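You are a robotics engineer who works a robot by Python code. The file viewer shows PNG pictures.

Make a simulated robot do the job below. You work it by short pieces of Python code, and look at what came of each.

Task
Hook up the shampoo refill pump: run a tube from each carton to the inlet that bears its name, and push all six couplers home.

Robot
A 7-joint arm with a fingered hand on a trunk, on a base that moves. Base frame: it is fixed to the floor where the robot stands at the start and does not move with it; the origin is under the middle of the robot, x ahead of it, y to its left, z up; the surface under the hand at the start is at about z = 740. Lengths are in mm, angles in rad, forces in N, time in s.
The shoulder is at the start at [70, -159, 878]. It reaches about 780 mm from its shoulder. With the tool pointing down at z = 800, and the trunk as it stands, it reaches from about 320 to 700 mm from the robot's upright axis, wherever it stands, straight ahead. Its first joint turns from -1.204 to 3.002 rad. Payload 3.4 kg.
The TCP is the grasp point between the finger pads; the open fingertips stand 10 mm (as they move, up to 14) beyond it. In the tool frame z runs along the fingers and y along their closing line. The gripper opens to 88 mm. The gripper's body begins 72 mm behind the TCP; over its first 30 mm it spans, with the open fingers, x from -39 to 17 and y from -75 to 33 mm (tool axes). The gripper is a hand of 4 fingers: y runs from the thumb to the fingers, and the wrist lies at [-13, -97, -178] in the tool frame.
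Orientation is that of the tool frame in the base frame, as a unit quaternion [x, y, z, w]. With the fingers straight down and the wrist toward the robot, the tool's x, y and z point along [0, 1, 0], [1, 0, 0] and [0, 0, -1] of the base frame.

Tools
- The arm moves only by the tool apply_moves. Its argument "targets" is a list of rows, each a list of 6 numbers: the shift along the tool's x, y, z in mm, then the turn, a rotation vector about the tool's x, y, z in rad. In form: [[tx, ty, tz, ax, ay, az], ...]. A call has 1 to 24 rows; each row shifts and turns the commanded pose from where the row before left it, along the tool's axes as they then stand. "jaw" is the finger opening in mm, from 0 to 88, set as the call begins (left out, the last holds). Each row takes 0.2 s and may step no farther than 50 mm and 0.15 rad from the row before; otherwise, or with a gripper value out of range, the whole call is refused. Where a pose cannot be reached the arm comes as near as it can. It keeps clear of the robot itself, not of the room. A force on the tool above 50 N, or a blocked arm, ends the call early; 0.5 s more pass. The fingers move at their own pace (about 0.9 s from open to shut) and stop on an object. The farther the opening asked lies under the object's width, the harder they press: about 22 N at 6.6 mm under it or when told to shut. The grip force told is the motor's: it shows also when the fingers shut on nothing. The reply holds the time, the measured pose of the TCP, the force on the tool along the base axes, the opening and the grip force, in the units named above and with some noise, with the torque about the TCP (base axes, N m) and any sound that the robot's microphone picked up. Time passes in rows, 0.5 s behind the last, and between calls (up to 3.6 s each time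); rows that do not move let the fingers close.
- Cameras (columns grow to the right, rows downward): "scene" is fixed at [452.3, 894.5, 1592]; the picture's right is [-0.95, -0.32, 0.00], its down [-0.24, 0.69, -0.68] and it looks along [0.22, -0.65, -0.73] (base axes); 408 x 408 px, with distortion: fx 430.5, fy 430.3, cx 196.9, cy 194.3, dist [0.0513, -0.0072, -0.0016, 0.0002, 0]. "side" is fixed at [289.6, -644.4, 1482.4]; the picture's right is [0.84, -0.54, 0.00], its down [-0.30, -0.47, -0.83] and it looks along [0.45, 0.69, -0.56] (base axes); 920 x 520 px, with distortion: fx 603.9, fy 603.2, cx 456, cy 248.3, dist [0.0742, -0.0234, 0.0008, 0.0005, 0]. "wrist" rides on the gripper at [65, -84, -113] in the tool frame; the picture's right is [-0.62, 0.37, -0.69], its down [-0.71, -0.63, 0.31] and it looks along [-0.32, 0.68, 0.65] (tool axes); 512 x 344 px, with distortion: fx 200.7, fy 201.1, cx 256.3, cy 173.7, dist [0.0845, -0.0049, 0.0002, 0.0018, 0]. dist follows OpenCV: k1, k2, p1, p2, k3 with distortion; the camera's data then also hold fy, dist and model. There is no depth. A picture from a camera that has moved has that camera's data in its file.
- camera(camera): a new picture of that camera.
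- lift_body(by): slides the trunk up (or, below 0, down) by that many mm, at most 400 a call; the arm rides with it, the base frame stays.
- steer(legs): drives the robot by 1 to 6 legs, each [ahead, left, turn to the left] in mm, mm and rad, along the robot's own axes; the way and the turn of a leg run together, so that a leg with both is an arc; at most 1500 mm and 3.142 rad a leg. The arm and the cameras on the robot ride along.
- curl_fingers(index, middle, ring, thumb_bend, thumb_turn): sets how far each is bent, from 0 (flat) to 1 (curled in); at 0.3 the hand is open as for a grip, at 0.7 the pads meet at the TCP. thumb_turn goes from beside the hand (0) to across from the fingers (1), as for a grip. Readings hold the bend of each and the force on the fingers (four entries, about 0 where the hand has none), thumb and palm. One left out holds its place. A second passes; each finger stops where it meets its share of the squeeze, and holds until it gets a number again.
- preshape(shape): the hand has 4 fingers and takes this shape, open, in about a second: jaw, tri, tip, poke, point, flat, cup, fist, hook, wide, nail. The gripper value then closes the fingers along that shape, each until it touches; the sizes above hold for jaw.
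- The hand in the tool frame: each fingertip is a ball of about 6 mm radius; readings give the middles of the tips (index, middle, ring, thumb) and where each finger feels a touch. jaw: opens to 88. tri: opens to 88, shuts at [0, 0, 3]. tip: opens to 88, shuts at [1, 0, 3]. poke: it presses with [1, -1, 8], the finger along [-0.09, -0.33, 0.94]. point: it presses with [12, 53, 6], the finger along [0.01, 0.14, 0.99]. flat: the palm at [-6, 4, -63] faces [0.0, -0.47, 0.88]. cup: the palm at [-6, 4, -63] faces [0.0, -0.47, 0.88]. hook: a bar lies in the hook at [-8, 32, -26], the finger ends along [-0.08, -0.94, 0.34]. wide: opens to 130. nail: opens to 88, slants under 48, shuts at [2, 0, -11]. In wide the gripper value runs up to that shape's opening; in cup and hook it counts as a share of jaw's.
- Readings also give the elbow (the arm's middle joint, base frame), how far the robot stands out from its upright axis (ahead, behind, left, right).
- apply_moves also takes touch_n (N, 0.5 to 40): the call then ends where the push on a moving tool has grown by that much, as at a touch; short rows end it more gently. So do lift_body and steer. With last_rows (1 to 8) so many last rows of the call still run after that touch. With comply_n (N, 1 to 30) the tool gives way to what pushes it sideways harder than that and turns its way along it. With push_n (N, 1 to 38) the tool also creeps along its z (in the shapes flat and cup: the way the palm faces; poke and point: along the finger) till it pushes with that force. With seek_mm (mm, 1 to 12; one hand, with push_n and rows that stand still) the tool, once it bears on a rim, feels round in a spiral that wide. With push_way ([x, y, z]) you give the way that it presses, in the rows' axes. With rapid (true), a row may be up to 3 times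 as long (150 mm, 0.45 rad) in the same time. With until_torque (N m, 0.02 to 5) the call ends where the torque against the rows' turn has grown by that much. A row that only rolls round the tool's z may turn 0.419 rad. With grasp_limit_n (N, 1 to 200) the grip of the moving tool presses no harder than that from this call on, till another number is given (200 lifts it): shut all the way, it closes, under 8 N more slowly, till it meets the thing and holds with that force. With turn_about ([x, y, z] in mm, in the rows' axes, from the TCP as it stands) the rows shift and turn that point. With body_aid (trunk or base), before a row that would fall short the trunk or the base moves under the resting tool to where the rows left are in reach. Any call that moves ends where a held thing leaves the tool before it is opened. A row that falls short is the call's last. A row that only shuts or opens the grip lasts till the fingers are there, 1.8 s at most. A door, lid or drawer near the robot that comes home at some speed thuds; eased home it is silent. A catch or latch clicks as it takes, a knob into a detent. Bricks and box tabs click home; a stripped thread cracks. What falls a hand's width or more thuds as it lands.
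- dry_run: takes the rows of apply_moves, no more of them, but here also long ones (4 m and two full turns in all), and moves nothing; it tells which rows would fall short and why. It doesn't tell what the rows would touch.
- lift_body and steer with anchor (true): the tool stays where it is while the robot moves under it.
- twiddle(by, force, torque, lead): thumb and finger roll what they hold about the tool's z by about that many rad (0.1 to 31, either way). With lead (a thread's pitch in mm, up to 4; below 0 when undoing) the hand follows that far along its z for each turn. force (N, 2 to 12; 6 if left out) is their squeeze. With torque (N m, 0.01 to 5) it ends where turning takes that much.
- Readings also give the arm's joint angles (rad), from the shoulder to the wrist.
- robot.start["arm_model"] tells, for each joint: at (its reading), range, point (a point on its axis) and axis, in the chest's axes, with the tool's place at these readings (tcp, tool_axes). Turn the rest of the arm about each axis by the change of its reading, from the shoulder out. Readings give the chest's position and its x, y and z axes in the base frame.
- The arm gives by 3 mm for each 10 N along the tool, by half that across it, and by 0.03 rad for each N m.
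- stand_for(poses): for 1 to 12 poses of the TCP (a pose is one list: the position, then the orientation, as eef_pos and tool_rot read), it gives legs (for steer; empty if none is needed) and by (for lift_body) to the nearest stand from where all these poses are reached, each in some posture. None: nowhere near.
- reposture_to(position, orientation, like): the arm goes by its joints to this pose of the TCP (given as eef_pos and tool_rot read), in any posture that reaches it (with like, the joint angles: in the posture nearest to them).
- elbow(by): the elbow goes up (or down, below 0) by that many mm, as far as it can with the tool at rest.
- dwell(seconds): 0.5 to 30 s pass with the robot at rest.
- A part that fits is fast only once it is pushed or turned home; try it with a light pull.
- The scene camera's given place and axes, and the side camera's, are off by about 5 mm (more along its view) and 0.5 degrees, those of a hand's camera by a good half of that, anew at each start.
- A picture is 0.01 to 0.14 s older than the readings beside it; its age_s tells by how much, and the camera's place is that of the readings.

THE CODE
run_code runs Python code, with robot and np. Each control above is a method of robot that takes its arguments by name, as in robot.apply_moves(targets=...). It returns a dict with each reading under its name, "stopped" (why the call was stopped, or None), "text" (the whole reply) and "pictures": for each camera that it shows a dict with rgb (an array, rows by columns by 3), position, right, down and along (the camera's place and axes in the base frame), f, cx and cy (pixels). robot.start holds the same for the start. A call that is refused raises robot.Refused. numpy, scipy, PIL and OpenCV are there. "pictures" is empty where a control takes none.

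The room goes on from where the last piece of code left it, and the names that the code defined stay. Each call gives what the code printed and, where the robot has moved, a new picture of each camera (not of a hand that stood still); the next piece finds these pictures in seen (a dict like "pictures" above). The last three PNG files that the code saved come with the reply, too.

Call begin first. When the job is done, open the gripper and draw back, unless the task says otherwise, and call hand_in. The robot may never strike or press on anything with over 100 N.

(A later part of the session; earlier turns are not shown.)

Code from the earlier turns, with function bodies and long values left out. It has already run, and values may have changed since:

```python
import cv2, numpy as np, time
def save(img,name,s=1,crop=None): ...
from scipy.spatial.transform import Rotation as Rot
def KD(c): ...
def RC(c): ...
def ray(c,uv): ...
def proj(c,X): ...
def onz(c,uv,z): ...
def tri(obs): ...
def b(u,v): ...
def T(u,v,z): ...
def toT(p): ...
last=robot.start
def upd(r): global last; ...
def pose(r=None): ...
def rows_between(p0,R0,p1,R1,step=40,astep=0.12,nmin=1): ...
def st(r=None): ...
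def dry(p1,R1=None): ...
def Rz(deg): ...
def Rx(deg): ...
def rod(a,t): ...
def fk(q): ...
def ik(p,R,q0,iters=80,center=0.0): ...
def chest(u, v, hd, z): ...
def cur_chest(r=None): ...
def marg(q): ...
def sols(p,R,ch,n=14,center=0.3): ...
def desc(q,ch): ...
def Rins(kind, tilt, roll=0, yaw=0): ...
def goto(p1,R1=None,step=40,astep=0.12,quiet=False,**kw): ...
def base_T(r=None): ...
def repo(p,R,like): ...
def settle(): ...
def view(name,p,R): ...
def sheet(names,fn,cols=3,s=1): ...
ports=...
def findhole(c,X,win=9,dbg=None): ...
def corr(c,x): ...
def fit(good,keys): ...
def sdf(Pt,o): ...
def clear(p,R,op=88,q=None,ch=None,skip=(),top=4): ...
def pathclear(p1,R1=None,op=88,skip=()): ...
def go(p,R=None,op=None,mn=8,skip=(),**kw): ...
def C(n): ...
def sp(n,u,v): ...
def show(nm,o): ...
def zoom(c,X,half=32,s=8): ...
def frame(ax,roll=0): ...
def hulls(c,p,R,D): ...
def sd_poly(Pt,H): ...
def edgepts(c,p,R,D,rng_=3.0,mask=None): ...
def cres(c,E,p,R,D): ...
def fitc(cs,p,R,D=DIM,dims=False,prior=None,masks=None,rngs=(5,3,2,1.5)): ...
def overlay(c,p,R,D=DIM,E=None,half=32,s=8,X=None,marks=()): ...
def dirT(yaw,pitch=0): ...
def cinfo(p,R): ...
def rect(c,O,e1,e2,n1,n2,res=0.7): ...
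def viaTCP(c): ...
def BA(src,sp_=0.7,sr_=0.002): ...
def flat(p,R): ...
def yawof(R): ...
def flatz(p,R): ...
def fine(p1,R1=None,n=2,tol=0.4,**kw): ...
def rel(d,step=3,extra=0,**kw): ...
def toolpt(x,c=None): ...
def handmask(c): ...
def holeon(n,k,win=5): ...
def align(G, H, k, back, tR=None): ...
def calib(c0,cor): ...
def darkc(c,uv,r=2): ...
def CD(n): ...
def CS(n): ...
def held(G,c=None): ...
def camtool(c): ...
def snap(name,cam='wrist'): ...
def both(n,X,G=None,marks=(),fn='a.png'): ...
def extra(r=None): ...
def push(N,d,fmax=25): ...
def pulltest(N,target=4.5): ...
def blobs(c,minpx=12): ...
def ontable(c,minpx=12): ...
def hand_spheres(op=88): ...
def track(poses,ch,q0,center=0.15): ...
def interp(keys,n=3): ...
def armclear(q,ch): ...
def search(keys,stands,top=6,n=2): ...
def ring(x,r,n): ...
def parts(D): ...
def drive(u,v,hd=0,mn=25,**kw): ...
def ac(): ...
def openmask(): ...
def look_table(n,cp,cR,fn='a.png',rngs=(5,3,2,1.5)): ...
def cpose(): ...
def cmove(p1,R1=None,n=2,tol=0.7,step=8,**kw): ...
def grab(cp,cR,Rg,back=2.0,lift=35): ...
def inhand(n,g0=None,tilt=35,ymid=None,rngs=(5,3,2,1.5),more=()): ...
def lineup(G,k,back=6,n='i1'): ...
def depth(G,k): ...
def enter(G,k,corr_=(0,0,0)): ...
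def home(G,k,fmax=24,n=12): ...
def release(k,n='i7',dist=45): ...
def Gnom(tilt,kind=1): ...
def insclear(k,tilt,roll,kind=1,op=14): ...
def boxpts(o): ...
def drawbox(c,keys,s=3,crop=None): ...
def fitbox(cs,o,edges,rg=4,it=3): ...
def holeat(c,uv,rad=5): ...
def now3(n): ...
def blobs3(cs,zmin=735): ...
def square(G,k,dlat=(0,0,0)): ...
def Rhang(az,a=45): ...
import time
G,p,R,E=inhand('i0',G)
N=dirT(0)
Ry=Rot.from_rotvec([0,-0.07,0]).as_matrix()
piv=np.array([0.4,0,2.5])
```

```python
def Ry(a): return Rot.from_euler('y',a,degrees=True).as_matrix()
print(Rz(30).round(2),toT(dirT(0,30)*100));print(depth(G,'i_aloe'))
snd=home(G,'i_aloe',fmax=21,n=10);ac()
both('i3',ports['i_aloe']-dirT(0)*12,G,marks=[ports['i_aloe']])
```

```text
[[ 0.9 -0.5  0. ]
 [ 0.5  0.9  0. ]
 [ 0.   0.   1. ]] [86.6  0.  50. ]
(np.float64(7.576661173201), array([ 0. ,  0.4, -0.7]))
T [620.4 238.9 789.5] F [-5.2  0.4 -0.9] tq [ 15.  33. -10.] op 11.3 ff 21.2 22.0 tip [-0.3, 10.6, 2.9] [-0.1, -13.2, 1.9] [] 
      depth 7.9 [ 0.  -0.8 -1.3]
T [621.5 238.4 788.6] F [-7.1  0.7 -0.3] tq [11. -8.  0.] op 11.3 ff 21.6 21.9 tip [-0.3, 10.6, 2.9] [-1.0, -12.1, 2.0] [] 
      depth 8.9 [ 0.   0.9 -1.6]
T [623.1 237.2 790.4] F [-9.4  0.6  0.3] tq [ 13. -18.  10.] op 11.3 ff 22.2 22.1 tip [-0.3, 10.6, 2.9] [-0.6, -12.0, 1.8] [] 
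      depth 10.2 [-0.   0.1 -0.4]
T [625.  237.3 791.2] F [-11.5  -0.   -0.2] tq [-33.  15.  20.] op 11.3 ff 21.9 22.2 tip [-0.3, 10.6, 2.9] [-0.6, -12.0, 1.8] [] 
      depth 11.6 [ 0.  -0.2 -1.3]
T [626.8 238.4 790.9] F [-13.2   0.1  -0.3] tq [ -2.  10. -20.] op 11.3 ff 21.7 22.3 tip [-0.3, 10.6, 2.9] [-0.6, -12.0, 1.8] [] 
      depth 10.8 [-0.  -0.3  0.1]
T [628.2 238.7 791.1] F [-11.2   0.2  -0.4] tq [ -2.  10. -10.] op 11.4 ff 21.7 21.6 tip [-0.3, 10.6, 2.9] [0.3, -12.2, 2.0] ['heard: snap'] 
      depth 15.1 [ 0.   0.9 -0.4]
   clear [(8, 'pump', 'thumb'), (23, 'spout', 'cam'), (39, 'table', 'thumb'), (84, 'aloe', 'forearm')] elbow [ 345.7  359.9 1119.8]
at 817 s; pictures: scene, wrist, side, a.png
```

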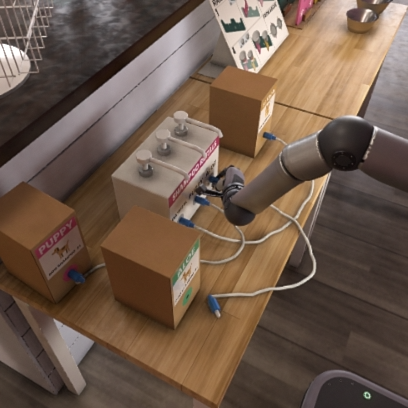

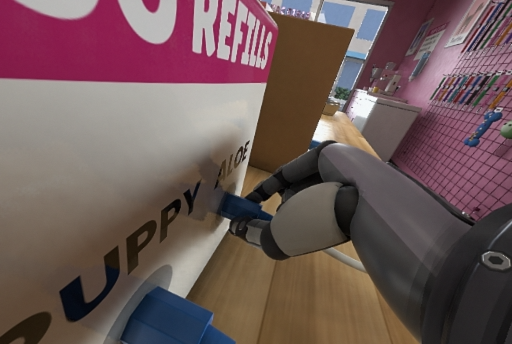

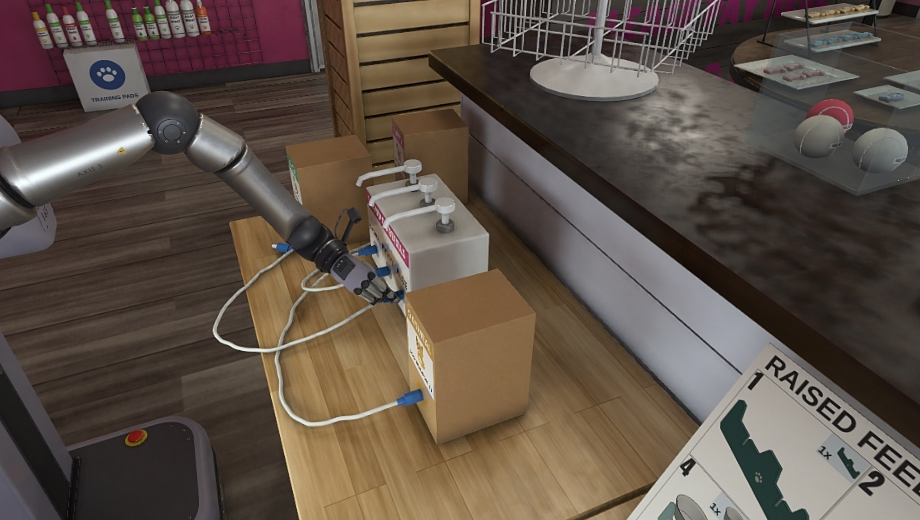

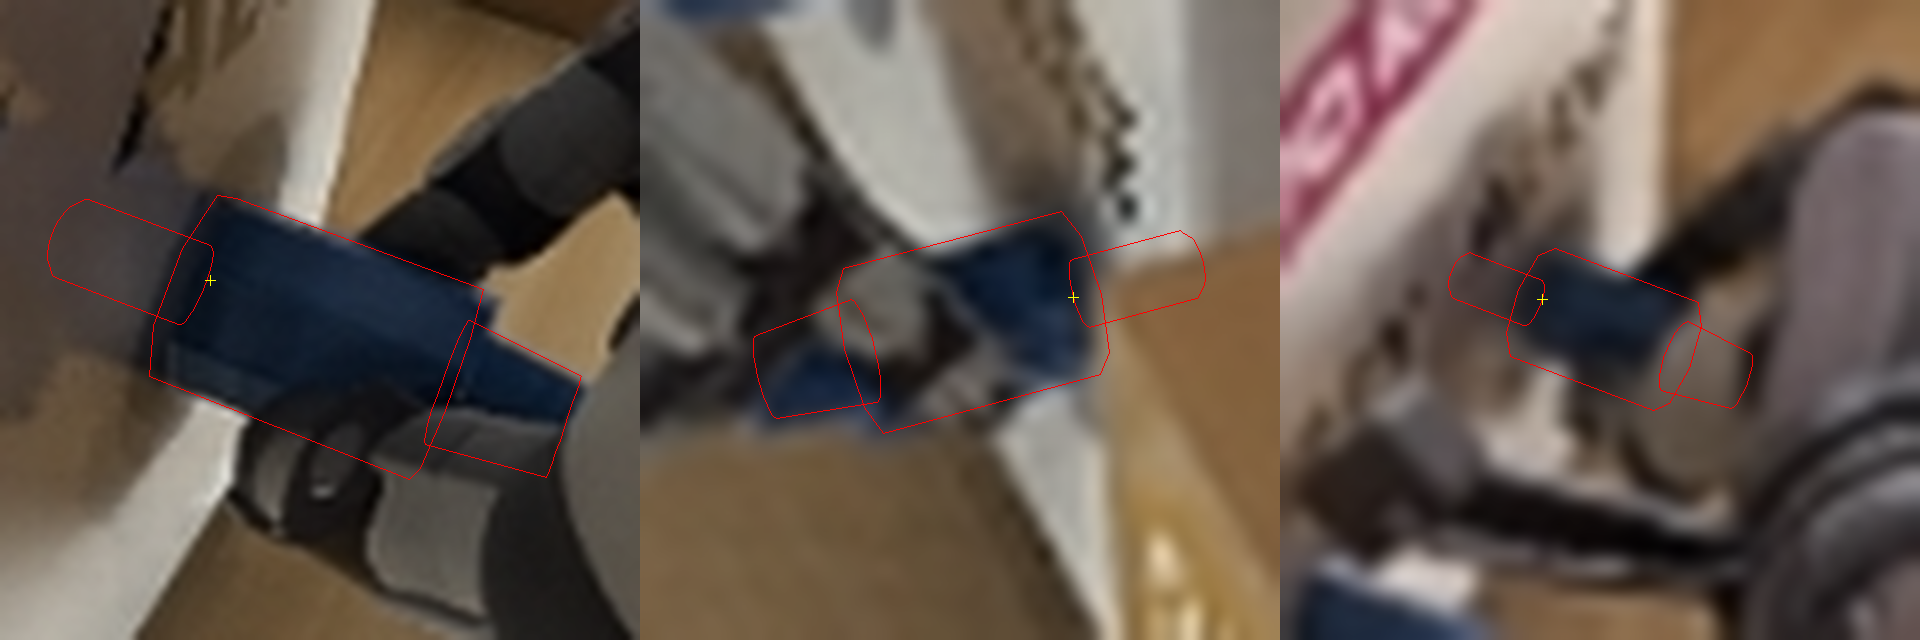

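```python
pulltest(N,4)
upd(robot.apply_moves(targets=[[0]*6]*4,jaw=34))
p0,R0=pose(); rel(-R0[:,2]*45-N*10,step=8); st();ac()
both('i7',ports['i_aloe']-N*12)
d,s=CD('i7s'),CS('i7c');ontable(s);blobs3([d,s])
```

```text
T [627.8 238.6 791.2] F [-7.8  0.2 -0.9] tq [15. 33. 30.] op 11.4 ff 20.9 21.9 tip [-0.3, 10.6, 2.9] [0.3, -12.2, 2.0] [] 
T [626.7 237.7 789.6] F [-1.7  1.3 -0.7] tq [-51.   2.  70.] op 11.3 ff 19.7 21.7 tip [-0.3, 10.6, 2.9] [0.9, -13.2, 1.6] [] 
T [626.5 237.8 789.6] F [ 0.3  1.2 -0.9] tq [-15.  28.  40.] op 11.2 ff 19.9 20.9 tip [-0.3, 10.6, 2.9] [2.1, -13.2, 1.6] [] 
T [626.3 237.7 789.4] F [2.8 1.2 0.2] tq [ 8. 72. 70.] op 11.2 ff 19.7 21.0 tip [-0.3, 10.6, 2.9] [2.1, -13.2, 1.6] [] 
T [626.7 237.4 789.6] F [ 5.9  0.5 -0.1] tq [-33.  15.  20.] op 11.8 ff 20.7 21.5 tip [-0.3, 10.6, 2.9] [2.1, -13.2, 1.6] [] 
T [627.1 237.7 789.8] F [ 4.2 -0.5  0.1] tq [-13.  18. -20.] op 11.7 ff 21.4 21.6 tip [-0.3, 10.6, 2.9] [1.1, -12.1, 2.0] [] 
t 827.6 T [586.1 250.2 823.6] F_T [-0.5 -0.6 -0.4] tq [-3. 20.  0.] open 36.1 gf 0.0 stop None q [2.107, -0.176, 0.058, 1.696, 1.382, 1.026, 0.33]
   clear [(30, 'spout', 'cam'), (49, 'pump', 'thumb'), (67, 'table', 'thumb'), (88, 'aloe', 'forearm')] elbow [ 324.8  374.9 1170.3]
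  blob [588.2 -44.1] px 28 axis 168
  blob [647.3 200. ] px 47 axis 174
  blob [646.8 284.3] px 54 axis 176
  blob [646.1 366.6] px 52 axis 178
  blob [786.4 618.9] px 56 axis 173
  blob [485.5 534.5] px 87 axis 141
  3D blob [603.7 298.2 858.8] [1.6 1.6] [367.9 250.3] [215.4 180.1]
  3D blob [616.  345.5 825.9] [0.9 0.9] [367.9 250.3] [201.1 200.4]
  3D blob [629.  395.8 790.8] [0.1 0.1] [367.9 250.3] [186. 222.]
  3D blob [615.9 269.3 826.3] [0.5 0.5] [380.1 272.1] [215.4 180.1]
  3D blob [629.5 317.1 790. ] [0.3 0.3] [380.1 272.1] [201.1 200.4]
  3D blob [643.9 368.4 751.2] [1.2 1.2] [380.1 272.1] [186. 222.]
  3D blob [629.7 236.9 789.9] [0.6 0.6] [393.7 296.4] [215.4 180.1]
  3D blob [644.7 285.3 749.7] [1.6 1.6] [393.7 296.4] [201.1 200.4]
  3D blob [574.8   2.5 788.2] [0. 0.] [410.3 397.8] [269.1 136. ]
at 828 s; pictures: scene, wrist, side, a.png
```

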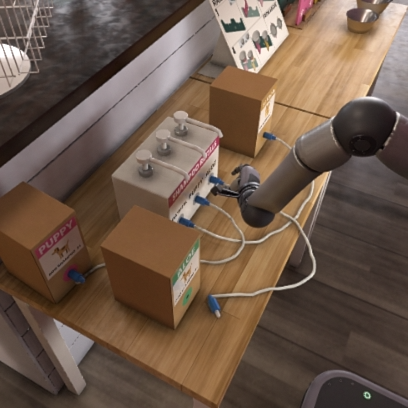

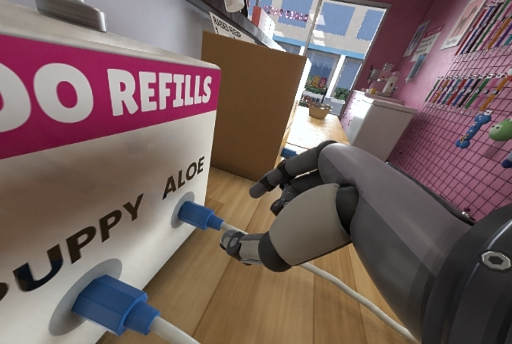

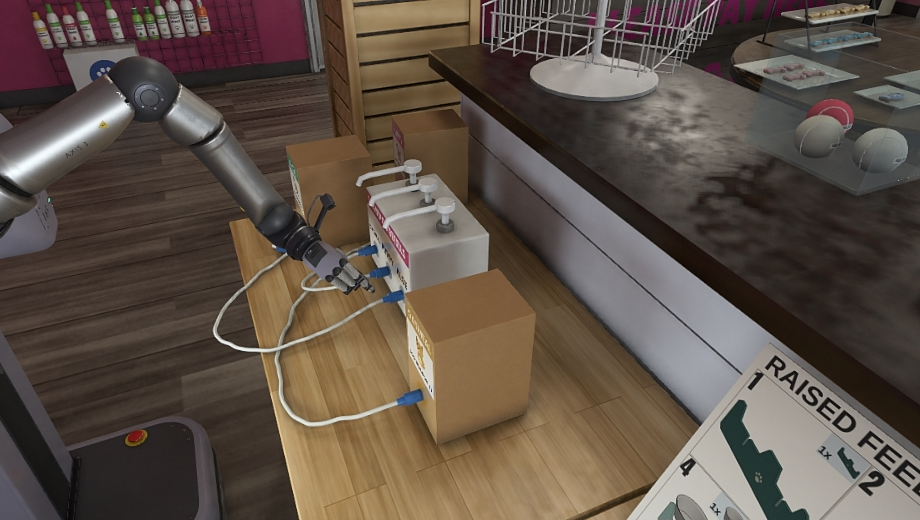

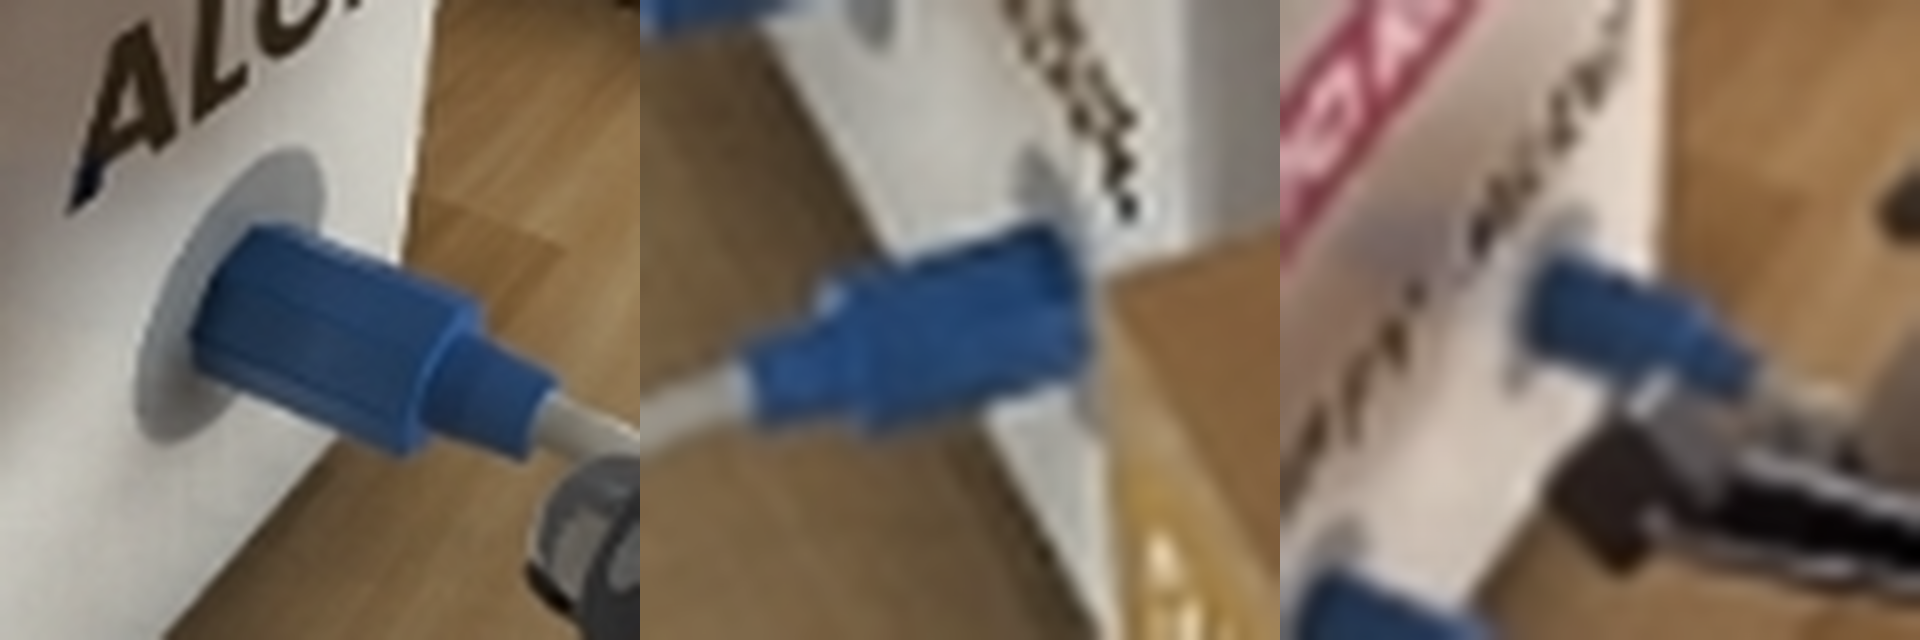

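```python
go(T(520,260,900),step=20)
go(T(440,330,1000),Rins(1,35,-5,25),step=25);ac()
w,d,s=now3('n0');blobs3([d,s])
p,R,D,Es,q=fitc([d,s],T(483,538,749),frame(dirT(130)),prior=flatz);print(cinfo(p,R),q)
save(np.hstack([overlay(c,p,R,half=h,s=s_) for c,h,s_ in ((d,40,8),(s,40,8))]),'a.png')
```

```text
t 829.2 T [519.5 259.7 898.9] F_T [-0.4  0.4 -0.1] tq [11. -8.  0.] open 36.1 gf 0.1 stop None q [2.456, -0.14, 0.178, 2.077, 1.395, 1.091, 0.354]
t 831.6 T [441.2 329.7 999.2] F_T [-0.2  0.4 -0.2] tq [  3. -20. -10.] open 36.1 gf 0.0 stop None q [2.953, 0.543, 0.503, 2.475, 1.34, 1.155, -0.248]
   clear [(161, 'spout', 'fing'), (187, 'aloe', 'thumb'), (205, 'pump', 'fing'), (248, 'table', 'thumb')] elbow [ 144.9  190.9 1292.3]
  3D blob [483.6 535.5 750.9] [1.1 1.1] [283.7 247.4] [213.3 303.4]
  3D blob [603.8 298.6 858.6] [1.6 1.6] [367.9 250.3] [215.2 180.2]
  3D blob [616.1 345.5 826. ] [0.7 0.7] [367.9 250.3] [201.  200.3]
  3D blob [629.3 395.9 790.9] [0.2 0.2] [367.9 250.3] [185.7 221.9]
  3D blob [616.1 269.6 826. ] [0.5 0.5] [380.1 272.1] [215.2 180.2]
  3D blob [629.6 317.1 790. ] [0.5 0.5] [380.1 272.1] [201.  200.3]
  3D blob [644.3 368.4 751.2] [1.5 1.5] [380.1 272.1] [185.7 221.9]
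  3D blob [629.8 237.3 789.6] [0.7 0.7] [393.7 296.4] [215.2 180.2]
  3D blob [644.8 285.3 749.8] [1.8 1.8] [393.7 296.4] [201.  200.3]
  3D blob [574.8   2.6 788.2] [0. 0.] [410.2 397.8] [269.1 136. ]
centre [482.6 537.8 748.9] yaw 139.3 pitch 0.0 roll -0 tip [462.2 555.4 748.9] (97, 0.18)
at 832 s; pictures: scene, wrist, side, a.png
```

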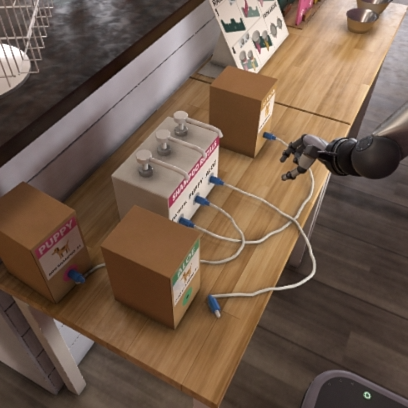

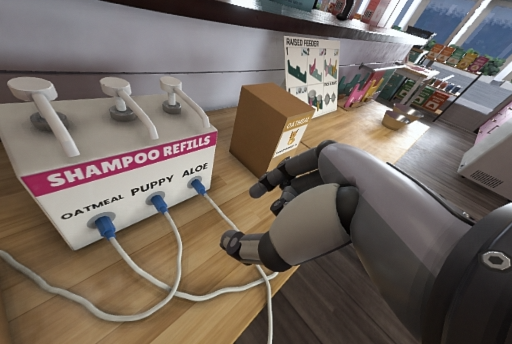

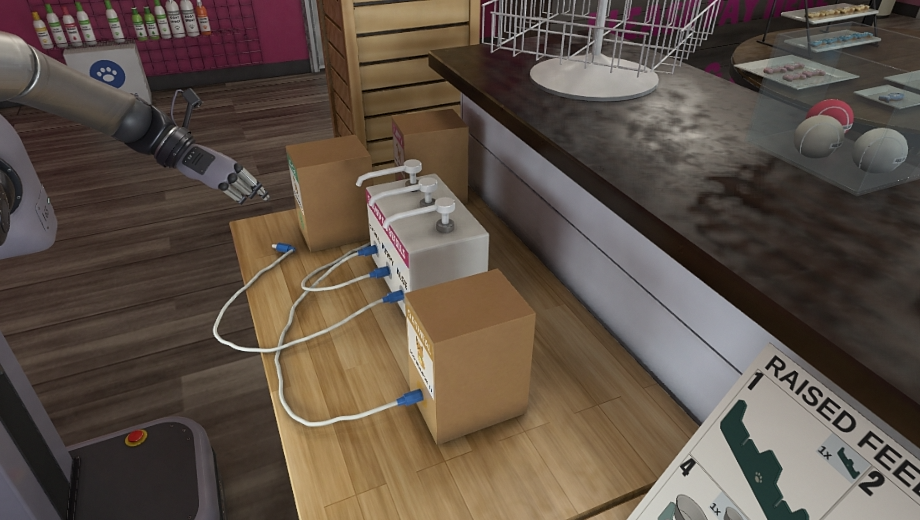

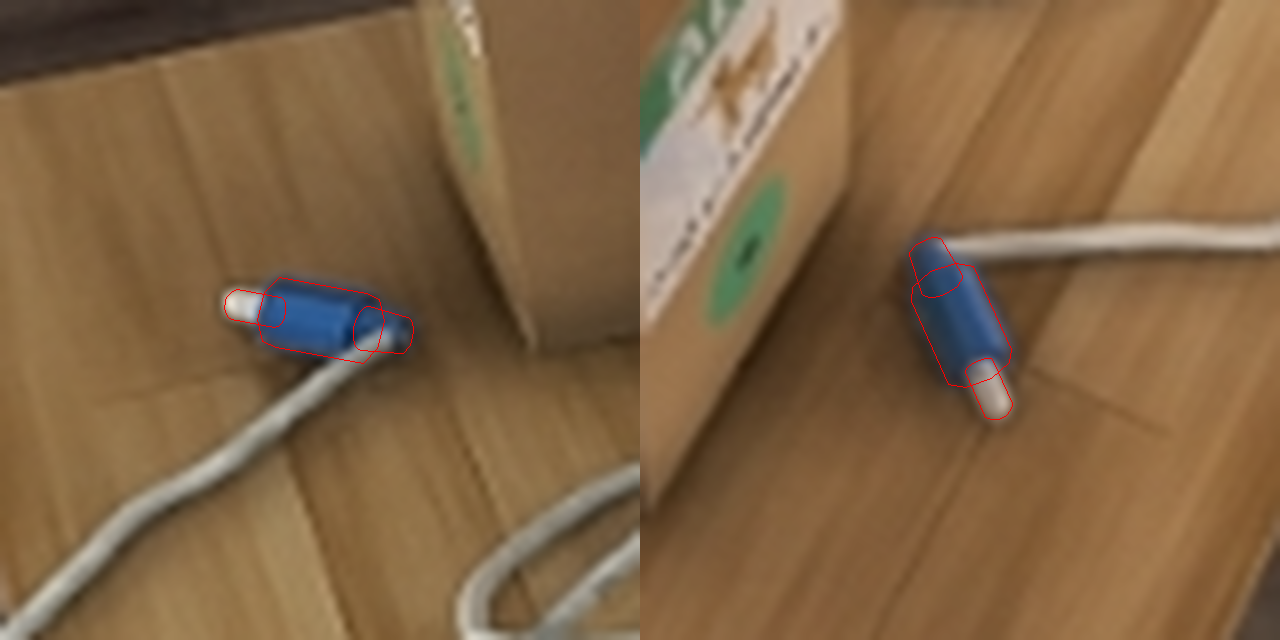

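```python
cp,cR=p,R
for tilt in (-35,-25,-15,0):
  print(tilt,[(roll,clear(cp+[0,0,2.5],Rins(1,tilt,roll,139),36,top=1,skip=('table',))[0]) for roll in (-8,0,8)])
for yaw in (60,45,30):
  print('put',yaw,[(tilt,clear(T(470,545,751),Rins(1,tilt,0,yaw),36,top=1,skip=('table',))[0]) for tilt in (-25,-15,0,20,40)])
for tilt in (30,35,40,45):
  print(tilt,[(roll,insclear('c_aloe',tilt,roll)[0]) for roll in (-10,-5,0,5)])
```

```text
-35 [(-8, (26, 'aloe', 'fing')), (0, (24, 'aloe', 'fing')), (8, (21, 'aloe', 'fing'))]
-25 [(-8, (23, 'aloe', 'fing')), (0, (19, 'aloe', 'fing')), (8, (16, 'aloe', 'fing'))]
-15 [(-8, (18, 'aloe', 'fing')), (0, (14, 'aloe', 'fing')), (8, (11, 'aloe', 'fing'))]
0 [(-8, (10, 'aloe', 'fing')), (0, (4, 'aloe', 'fing')), (8, (-2, 'aloe', 'palm'))]
put 60 [(-25, (7, 'aloe', 'fing')), (-15, (13, 'aloe', 'fing')), (0, (19, 'aloe', 'fing')), (20, (27, 'aloe', 'fing')), (40, (32, 'aloe', 'fing'))]
put 45 [(-25, (7, 'aloe', 'fing')), (-15, (14, 'aloe', 'fing')), (0, (25, 'aloe', 'fing')), (20, (35, 'aloe', 'fing')), (40, (37, 'aloe', 'fing'))]
put 30 [(-25, (7, 'aloe', 'palm')), (-15, (17, 'aloe', 'palm')), (0, (32, 'aloe', 'cam')), (20, (43, 'aloe', 'fing')), (40, (42, 'aloe', 'fing'))]
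30 [(-10, (15, 'aloe', 'thumb')), (-5, (15, 'aloe', 'thumb')), (0, (10, 'aloe', 'cam')), (5, (0, 'aloe', 'cam'))]
35 [(-10, (16, 'aloe', 'thumb')), (-5, (16, 'aloe', 'thumb')), (0, (16, 'aloe', 'thumb')), (5, (10, 'aloe', 'cam'))]
40 [(-10, (18, 'aloe', 'thumb')), (-5, (18, 'aloe', 'thumb')), (0, (18, 'aloe', 'thumb')), (5, (18, 'aloe', 'thumb'))]
45 [(-10, (19, 'aloe', 'thumb')), (-5, (19, 'aloe', 'thumb')), (0, (19, 'aloe', 'thumb')), (5, (19, 'aloe', 'thumb'))]
at 832 s; pictures: none, as the robot has not moved
```

```python
pi_,Ri_=align(Gnom(40,1),ports['c_aloe'],'c_aloe',-14,Rins(1,40,-3,0))
keys=[(cp+[0,0,80],Rins(1,-20,0,139)),(cp,Rins(1,-20,0,139)),(T(465,565,765),Rins(1,-20,0,95)),(T(460,595,751),Rins(1,-20,0,50)),(T(460,595,751),Rins(1,40,0,45)),(pi_-dirT(0)*40,Ri_),(pi_,Ri_)]
for k in keys: print(clear(*k,36,top=1,skip=('table',)))
stands=[(u,v,hd,z) for u in (-70,0,60) for v in (650,780,900) for hd in (0,-25) for z in (950,1060)]
t0=time.time();out=search(keys,stands,top=10);print(time.time()-t0)
```

```text
[(17, 'aloe', 'fing')]
[(17, 'aloe', 'fing')]
[(21, 'aloe', 'fing')]
[(20, 'aloe', 'fing')]
[(47, 'aloe', 'fing')]
[(49, 'aloe', 'thumb')]
[(9, 'aloe', 'thumb')]
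0.50 (-70, 780, 0, 1060) m 0.50 ac 90 [ 2.37  0.71  0.16  1.77 -0.29 -0.08 -1.26] [1.94 0.4  0.54 1.71 0.96 1.25 0.2 ]
0.46 (-70, 650, 0, 1060) m 0.46 ac 90 [ 2.33  0.32  0.26  1.86  0.11  0.13 -1.27] [1.83 0.1  0.72 1.53 1.15 1.42 0.2 ]
0.38 (0, 780, -25, 1060) m 0.38 ac 90 [ 2.2   0.34  0.5   1.77 -0.38 -0.06 -1.12] [1.78 0.08 0.86 1.68 0.86 1.4  0.09]
0.37 (0, 900, -25, 1060) m 0.37 ac 90 [ 2.    0.7   0.71  1.52 -0.65 -0.4  -1.24] [ 1.8   0.37  0.79  1.68  0.69  1.21 -0.04]
0.36 (60, 900, -25, 1060) m 0.36 ac 90 [ 2.17  0.84  0.55  1.79 -0.75 -0.32 -1.18] [1.87 0.48 0.71 1.95 0.61 1.3  0.08]
0.34 (0, 900, 0, 1060) m 0.34 ac 90 [ 2.26  0.18 -0.69  1.79 -1.5   0.97  0.3 ] [2.18 0.67 0.17 1.99 0.68 1.12 0.32]
0.30 (0, 650, 0, 1060) m 0.30 ac 86 [ 2.44  0.42  0.24  2.17  0.18  0.31 -1.4 ] [1.93 0.09 0.67 1.83 1.19 1.47 0.43]
0.29 (60, 780, -25, 1060) m 0.29 ac 90 [ 2.33  0.41  0.4   2.04 -0.33  0.07 -1.21] [1.88 0.1  0.78 1.95 0.86 1.46 0.28]
0.28 (-70, 900, 0, 950) m 0.28 ac 90 [ 2.57  1.13  0.39  1.5  -0.86 -0.72 -1.04] [ 1.93  1.05  1.01  1.81 -2.42 -1.41  2.71]
0.25 (0, 780, 0, 1060) m 0.25 ac 90 [ 2.6   0.76 -0.05  2.07 -0.31  0.05 -1.29] [2.06 0.39 0.42 2.01 0.93 1.31 0.43]
57.25962209701538
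at 832 s; pictures: none, as the robot has not moved
```

```python
for q in out[0][4]: print(np.array2string(q,precision=2))
drive(-45,770);st();print(base_T())
upd(robot.preshape(shape='tip'));upd(robot.apply_moves(targets=[[0]*6]*2,jaw=36))
go(T(440,580,920),Rins(1,10,0,70),step=20);ac()
go(T(462,545,850),Rins(1,-20,0,139),step=20);ac()
```

```text
[ 2.37  0.71  0.16  1.77 -0.29 -0.08 -1.26]
[ 2.23  0.75  0.23  1.73 -0.44 -0.02 -1.16]
[ 2.08  0.77  0.3   1.67 -0.55  0.03 -1.1 ]
[ 2.18  0.35  0.03  1.83 -0.1   0.35 -0.83]
[ 2.2   0.13  0.04  1.87  0.59  0.46 -0.96]
[ 2.1   0.22  0.29  1.76  1.17  0.79 -1.28]
[ 1.92  0.28  0.54  1.57  1.38  1.17 -1.27]
[ 2.    0.6   0.52  1.88  0.86  0.93 -0.7 ]
[ 1.79  0.97  0.66  2.    0.1   0.86 -0.18]
[ 1.8   0.82  0.72  2.01  0.41  1.24 -0.03]
[1.9  0.56 0.65 1.89 0.83 1.43 0.21]
[1.94 0.46 0.56 1.8  0.91 1.32 0.23]
[1.94 0.4  0.54 1.71 0.96 1.25 0.2 ]
base [-50.3 766.5   0.1] None
t 834.0 T [390.8 616.1 998.5] F_T [-0.1 -0.3  0.1] tq [ 0.  0. 50.] open 36.1 gf 0.1 stop None q [2.953, 0.543, 0.504, 2.475, 1.34, 1.155, -0.248]
(np.float64(-50.337587458244826), np.float64(766.5408842905142), np.float64(0.13267527790682854))
t 838.6 T [439.3 578.8 919.4] F_T [-0.4 -0.9 -0.1] tq [ -8.  49. -10.] open 35.0 gf 0.1 stop None q [2.634, 0.941, 0.48, 2.173, 1.271, 0.888, -1.534]
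   clear [(52, 'aloe', 'fing'), (170, 'table', 'thumb'), (200, 'spout', 'fing'), (209, 'pump', 'fing')] elbow [ 126.4  388.3 1198.4]
t 841.4 T [461.5 545.2 850.6] F_T [ 0.6 -0.6 -0.9] tq [  0.   0. -10.] open 35.0 gf 0.0 stop None q [2.594, 0.63, 0.03, 2.011, 1.576, 0.0, -3.032]
   clear [(38, 'aloe', 'fing'), (102, 'table', 'fing'), (190, 'pump', 'fing'), (195, 'spout', 'fing')] elbow [ 164.6  441.3 1231. ]
at 841 s; pictures: scene, wrist, side
```

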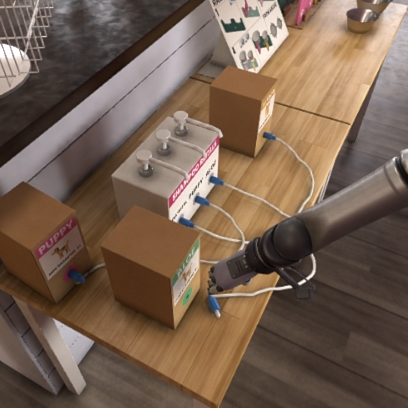

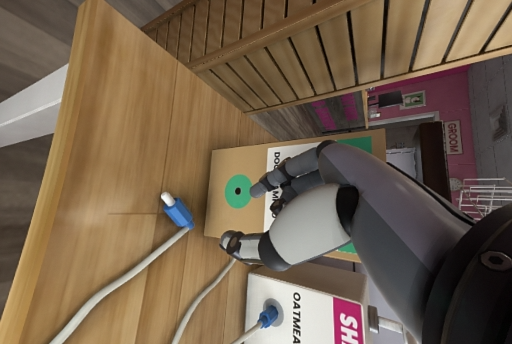

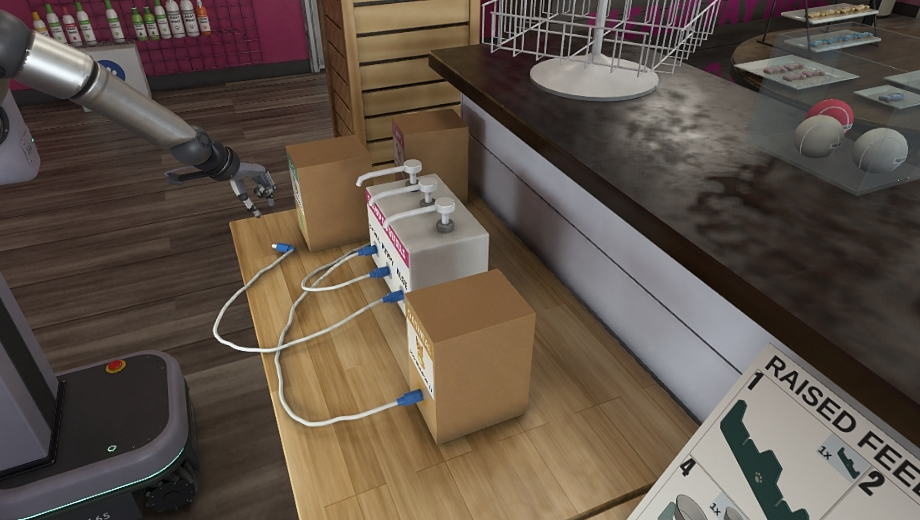

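```python
cp,cR=look_table('n1',cp,cR)
X=holeon('n1','c_aloe',win=6);print('hole',toT(X),toT(ports['c_aloe']))
ph,Rh=T(420,550,880),Rins(1,-20,0,139)
print(dry(ph,Rh).split('\n')[0])
ch=cur_chest();c,Rc=ch
for pp in (ph,cp+[0,0,26],cp):
    for q in sols(pp,Rh,ch): print(toT(pp),desc(q,ch))
print(dry(cp+[0,0,3],Rh).split('\n')[0])
```

```text
centre [483.4 540.7 748.9] yaw 139.4 pitch 0.0 roll 1 tip [462.9 558.2 748.9] (104, 0.23)
reading minus camera-derived TCP [-0.1 -1.9  0.4]
hole [532.1 568.6 789.6] [532.1 566.2 790. ]
every row is in reach
[420. 550. 880.] q [ 2.7   0.1  -0.3   2.19 -1.43  0.5   0.29] m 0.26 elbow [ 163.  571. 1292.] wrist [ 320.  509. 1051.]
[420. 550. 880.] q [ 2.81  0.61 -0.09  2.19 -0.17 -0.   -1.26] m 0.16 elbow [ 122.  444. 1258.] wrist [ 319.  509. 1051.]
[420. 550. 880.] q [-0.93  1.73 -2.25  2.19 -1.81 -0.8  -0.1 ] m 0.22 elbow [  85.  334. 1078.] wrist [ 320.  509. 1051.]
[420. 550. 880.] q [ 2.81  0.61 -0.08  2.19  2.36  0.    2.48] m 0.16 elbow [ 122.  443. 1258.] wrist [ 319.  509. 1051.]
[420. 550. 880.] q [ 2.67  0.01 -0.34  2.19  1.74 -0.59 -2.83] m 0.17 elbow [ 171.  594. 1290.] wrist [ 319.  509. 1051.]
[483.4 540.7 774.9] q [ 2.29  0.43 -0.04  1.84 -1.19  0.29 -0.15] m 0.67 elbow [ 231.  488. 1197.] wrist [383. 500. 946.]
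[483.4 540.7 774.9] q [ 2.17 -0.09 -0.41  1.84  2.02 -0.77 -2.89] m 0.11 elbow [ 267.  619. 1188.] wrist [383. 500. 946.]
[483.4 540.7 774.9] q [ 2.26  0.7   0.17  1.84 -0.35  0.08 -1.21] m 0.67 elbow [ 205.  429. 1169.] wrist [383. 500. 946.]
[483.4 540.7 774.9] q [ 1.79  1.16  0.97  1.84 -1.93 -0.47 -0.07] m 0.67 elbow [ 154.  359. 1065.] wrist [383. 500. 946.]
[483.4 540.7 748.9] q [ 2.2   0.47  0.01  1.8  -1.08  0.3  -0.3 ] m 0.71 elbow [ 240.  480. 1176.] wrist [383. 500. 920.]
[483.4 540.7 748.9] q [ 1.65  1.15  1.05  1.8  -2.01 -0.44 -0.04] m 0.71 elbow [ 158.  361. 1048.] wrist [383. 500. 920.]
[483.4 540.7 748.9] q [ 2.07 -0.12 -0.44  1.8   2.1  -0.82 -2.92] m 0.09 elbow [ 279.  628. 1163.] wrist [383. 500. 920.]
[483.4 540.7 748.9] q [ 2.16  0.73  0.22  1.8  -0.35  0.12 -1.26] m 0.71 elbow [ 213.  425. 1148.] wrist [383. 500. 920.]
[483.4 540.7 748.9] q [1.23 1.19 1.56 1.8  1.12 0.59 2.96] m 0.04 elbow [ 142.  357. 1009.] wrist [383. 500. 920.]
[483.4 540.7 748.9] q [ 2.18  0.65  0.16  1.8   2.41 -0.15  2.33] m 0.46 elbow [ 221.  439. 1158.] wrist [383. 500. 920.]
every row is in reach
at 841 s; pictures: scene, wrist, side, a.png
```

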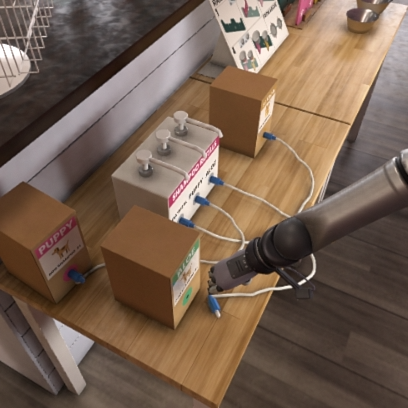

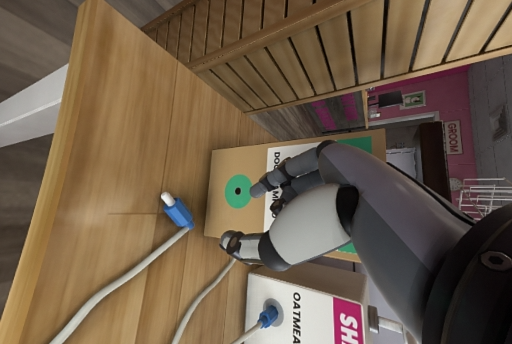

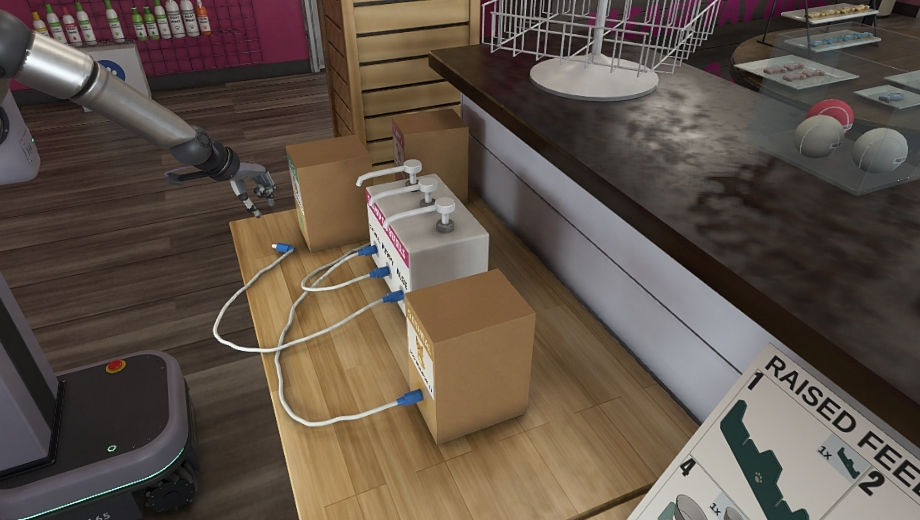

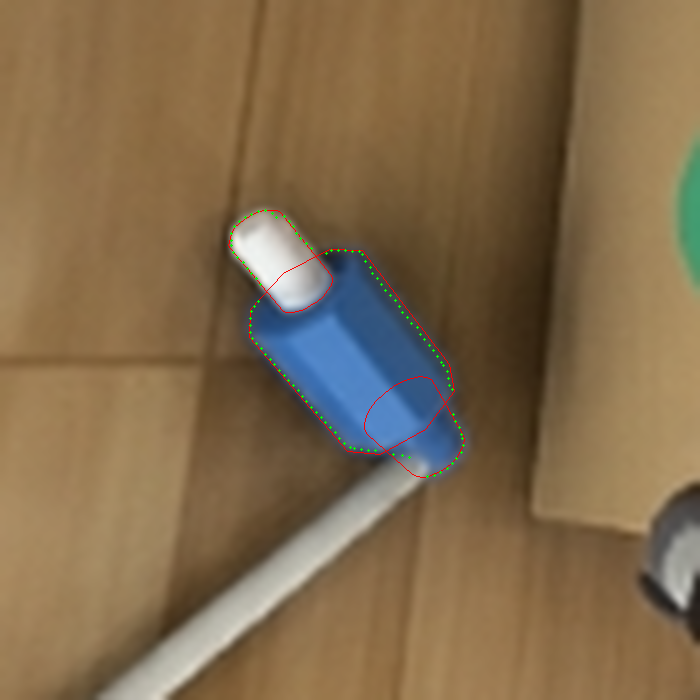

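```python
go(ph,Rh,step=15);print(last['joint angles'])
try: repo(ph,Rh,[2.75,0.55,-0.1,2.19,-0.5,0.05,-0.93])
except robot.Refused as ex: print('refused',ex)
go(T(470,545,820),Rh,step=15)
go(cp+[0,0,28],Rh,step=8);ac()
cp,cR=look_table('n2',cp,cR)
```

```text
t 842.7 T [419.3 549.6 879.1] F_T [-0.2 -0.   0.8] tq [-13.  18. -30.] open 35.0 gf 0.1 stop None q [2.81, 0.6, -0.087, 2.189, 1.52, -0.007, -2.937]
[2.81, 0.6, -0.087, 2.189, 1.52, -0.007, -2.937]
t 845.2 T [420.9 550.1 880. ] F_T [ 0.  -0.8  0.6] tq [41. -3. 10.] open 35.0 gf 0.0 stop None q [2.806, 0.593, -0.087, 2.187, 1.515, -0.012, -2.937]
t 846.9 T [467.4 543.8 821.7] F_T [-0.5 -0.8  0. ] tq [ -2.  10. -10.] open 35.0 gf 0.1 stop None q [2.456, 0.761, 0.147, 1.96, 1.052, 0.093, -2.62]
t 848.6 T [487.3 541.2 775. ] F_T [-0.  -0.4 -0.3] tq [-2. 10. 10.] open 35.0 gf 0.0 stop None q [2.206, 0.836, 0.326, 1.836, 0.925, 0.138, -2.599]
   clear [(12, 'aloe', 'fing'), (26, 'table', 'fing'), (167, 'pump', 'fing'), (182, 'spout', 'wrist')] elbow [ 197.9  404.8 1145.8]
centre [481.8 538.9 748.9] yaw 139.6 pitch 0.4 roll 6 tip [461.2 556.4 749.1] (120, 0.17)
reading minus camera-derived TCP [ 1.7 -1.5  0.8]
at 849 s; pictures: scene, wrist, side, a.png
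```

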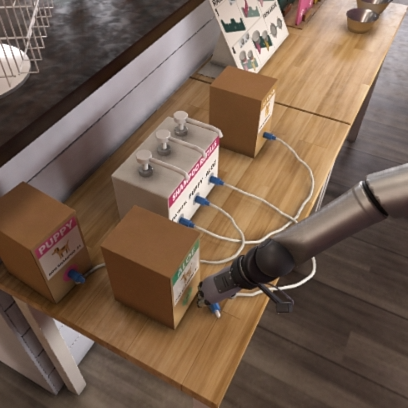

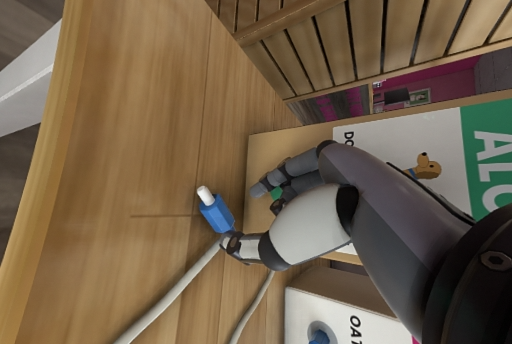

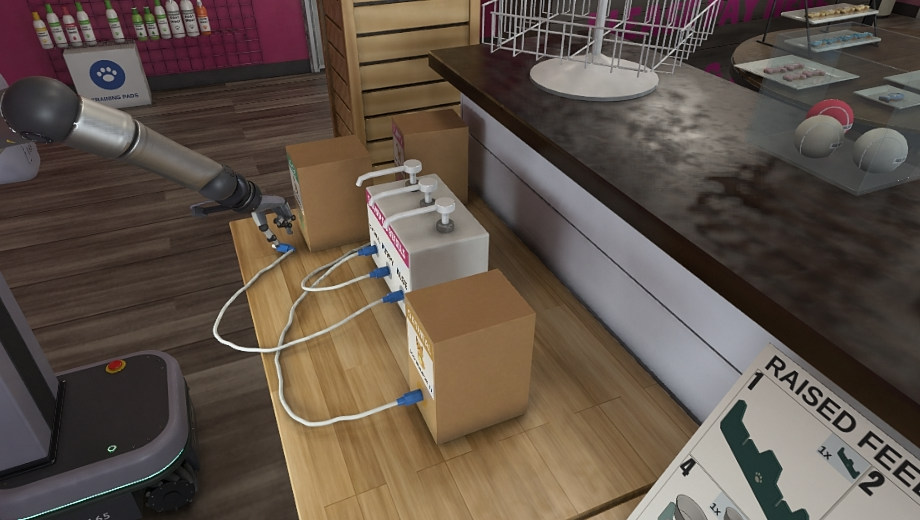

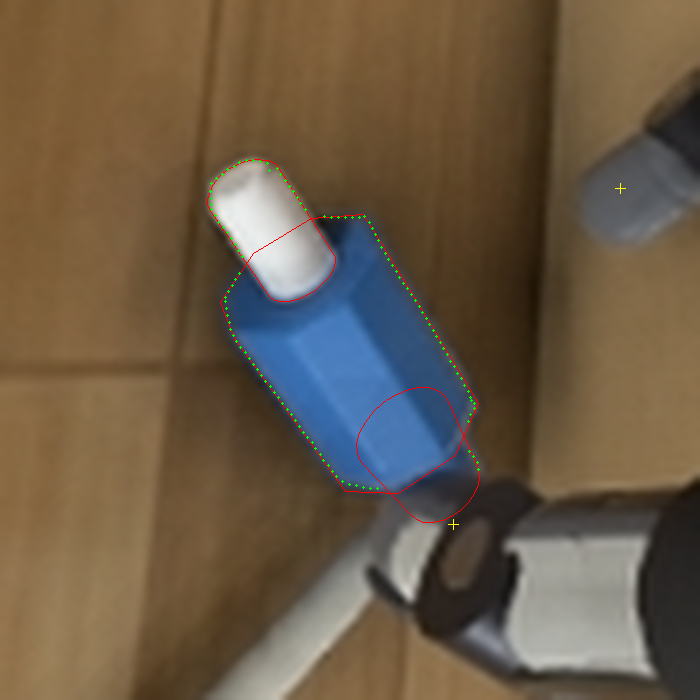

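```python
Rg=Rins(1,-22,-2,139.5)
cp2=T(482.3,538.7,749.6)
grab(cp2,cR,Rg,back=0,lift=12)
```

```text
grasp clear [(3, 'table', 'thumb'), (20, 'aloe', 'fing'), (172, 'pump', 'fing')]
  cam TCP [482.7 539.  762.3] target [481.5 539.3 761.4] F [-0.4  0.6 -0.2]
  cam TCP [482.3 540.  751.7] target [481.5 539.3 752.4] F [-0.6 -0.2  0.1]
   | finger forces: [0.0, 0.1, 0.0, 0.0, 0.0, 0.1] ; fingertips: [[0.3, 23.7, 3.5], [-6.3, -3.1, -39.4], [-20.7, -6.1, -46.7], [-0.5, -23.3, 2.2]]
t 856.1 T [481.8 539.  750.6] F_T [ 0.  -0.1  0.6] tq [ -3.  20. -40.] open 12.3 gf 22.2 stop None q [2.032, 0.997, 0.513, 1.843, 0.709, 0.218, -2.585]
   | mean force: [-0.02, 0.16, 0.12] ; finger forces: [20.5, 0.1, 0.0, 0.0, 20.5, 0.0] ; fingertips: [[-0.4, 10.9, 3.7], [-7.5, -3.4, -47.8], [-21.0, -4.8, -53.7], [-0.3, -12.0, 1.6]] ; touch: [[0.1, 8.3, 3.0], -, -, [0.0, -9.0, 2.1]]
t 857.0 T [482.3 538.6 763.2] F_T [ 0.3 -0.5 -1. ] tq [ 31.  -5. -30.] open 12.3 gf 22.0 stop None q [2.105, 0.979, 0.457, 1.861, 0.749, 0.209, -2.59]
at 857 s; pictures: scene, wrist, side
```

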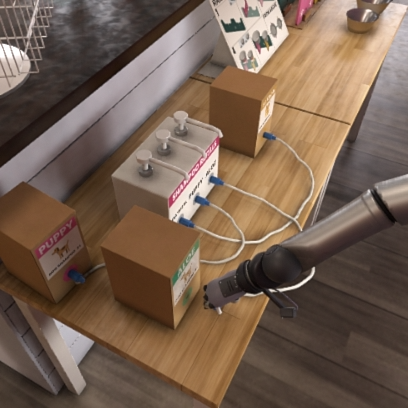

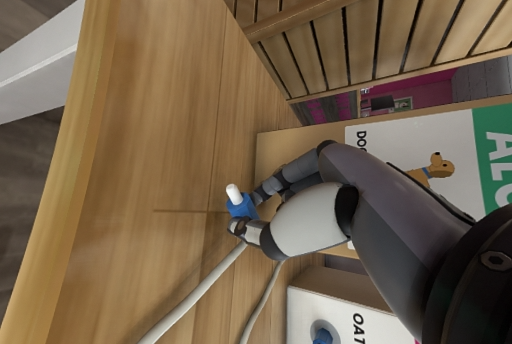

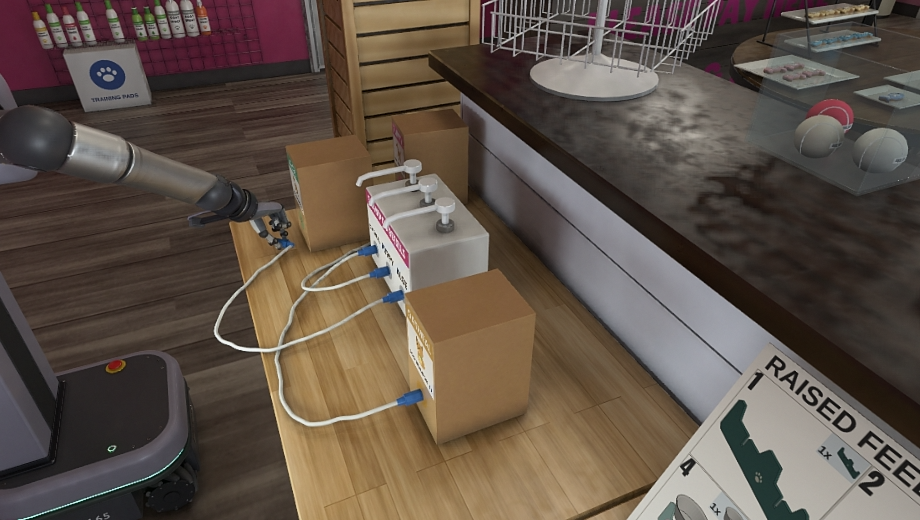

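```python
go(T(470,565,766),Rins(1,-18,-2,100),step=6,astep=0.08);ac()
go(T(472,612,764),Rins(1,-10,0,55),step=6,astep=0.08);ac()
print(clear(T(472,612,752),pose()[1],36,top=2))
r=rel([0,0,-12],step=1.5,touch_n=2.5);st()
upd(robot.apply_moves(targets=[[0]*6]*3,jaw=24))
upd(robot.apply_moves(targets=[[0]*6]*3,jaw=36));st()
rel(T(-6,-6,30),step=6)
cp,cR=look_table('n3',T(472,612,749),frame(dirT(55)))
```

```text
t 859.3 T [469.4 566.1 767.8] F_T [-0.3  0.1 -0.4] tq [11. -8.  0.] open 12.3 gf 22.7 stop None q [1.878, 0.92, 0.801, 1.993, 0.634, 0.942, -1.883]
   clear [(18, 'table', 'thumb'), (20, 'aloe', 'fing'), (185, 'pump', 'fing'), (212, 'spout', 'palm')] elbow [ 203.1  397.1 1091.5]
t 861.8 T [472.4 611.5 763.6] F_T [ 0.2 -0.8  0.2] tq [  5. -30.   0.] open 12.3 gf 21.5 stop None q [1.716, 0.627, 1.03, 1.782, 0.974, 1.419, -1.276]
   clear [(14, 'aloe', 'fing'), (15, 'table', 'thumb'), (201, 'pump', 'fing'), (233, 'spout', 'palm')] elbow [ 264.1  460.7 1072. ]
[(3, 'table', 'thumb'), (14, 'aloe', 'fing')]
t 863.8 T [474.2 611.8 753. ] F_T [-0.2  0.8  1.2] tq [-31.   5. -10.] open 12.3 gf 21.7 stop None q [1.696, 0.616, 1.018, 1.763, 0.96, 1.401, -1.265]
t 866.7 T [473.4 612.7 751.7] F_T [ 0.5 -0.3 -0.3] tq [10.  2.  0.] open 35.7 gf 0.1 stop None q [1.693, 0.614, 1.016, 1.761, 0.958, 1.4, -1.264]
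centre [471.5 612.5 748.9] yaw 53.6 pitch 0.3 roll 7 tip [487.5 634.2 749. ] (139, 0.14)
reading minus camera-derived TCP [-1.2 -0.   0.8]
at 868 s; pictures: scene, wrist, side, a.png
```

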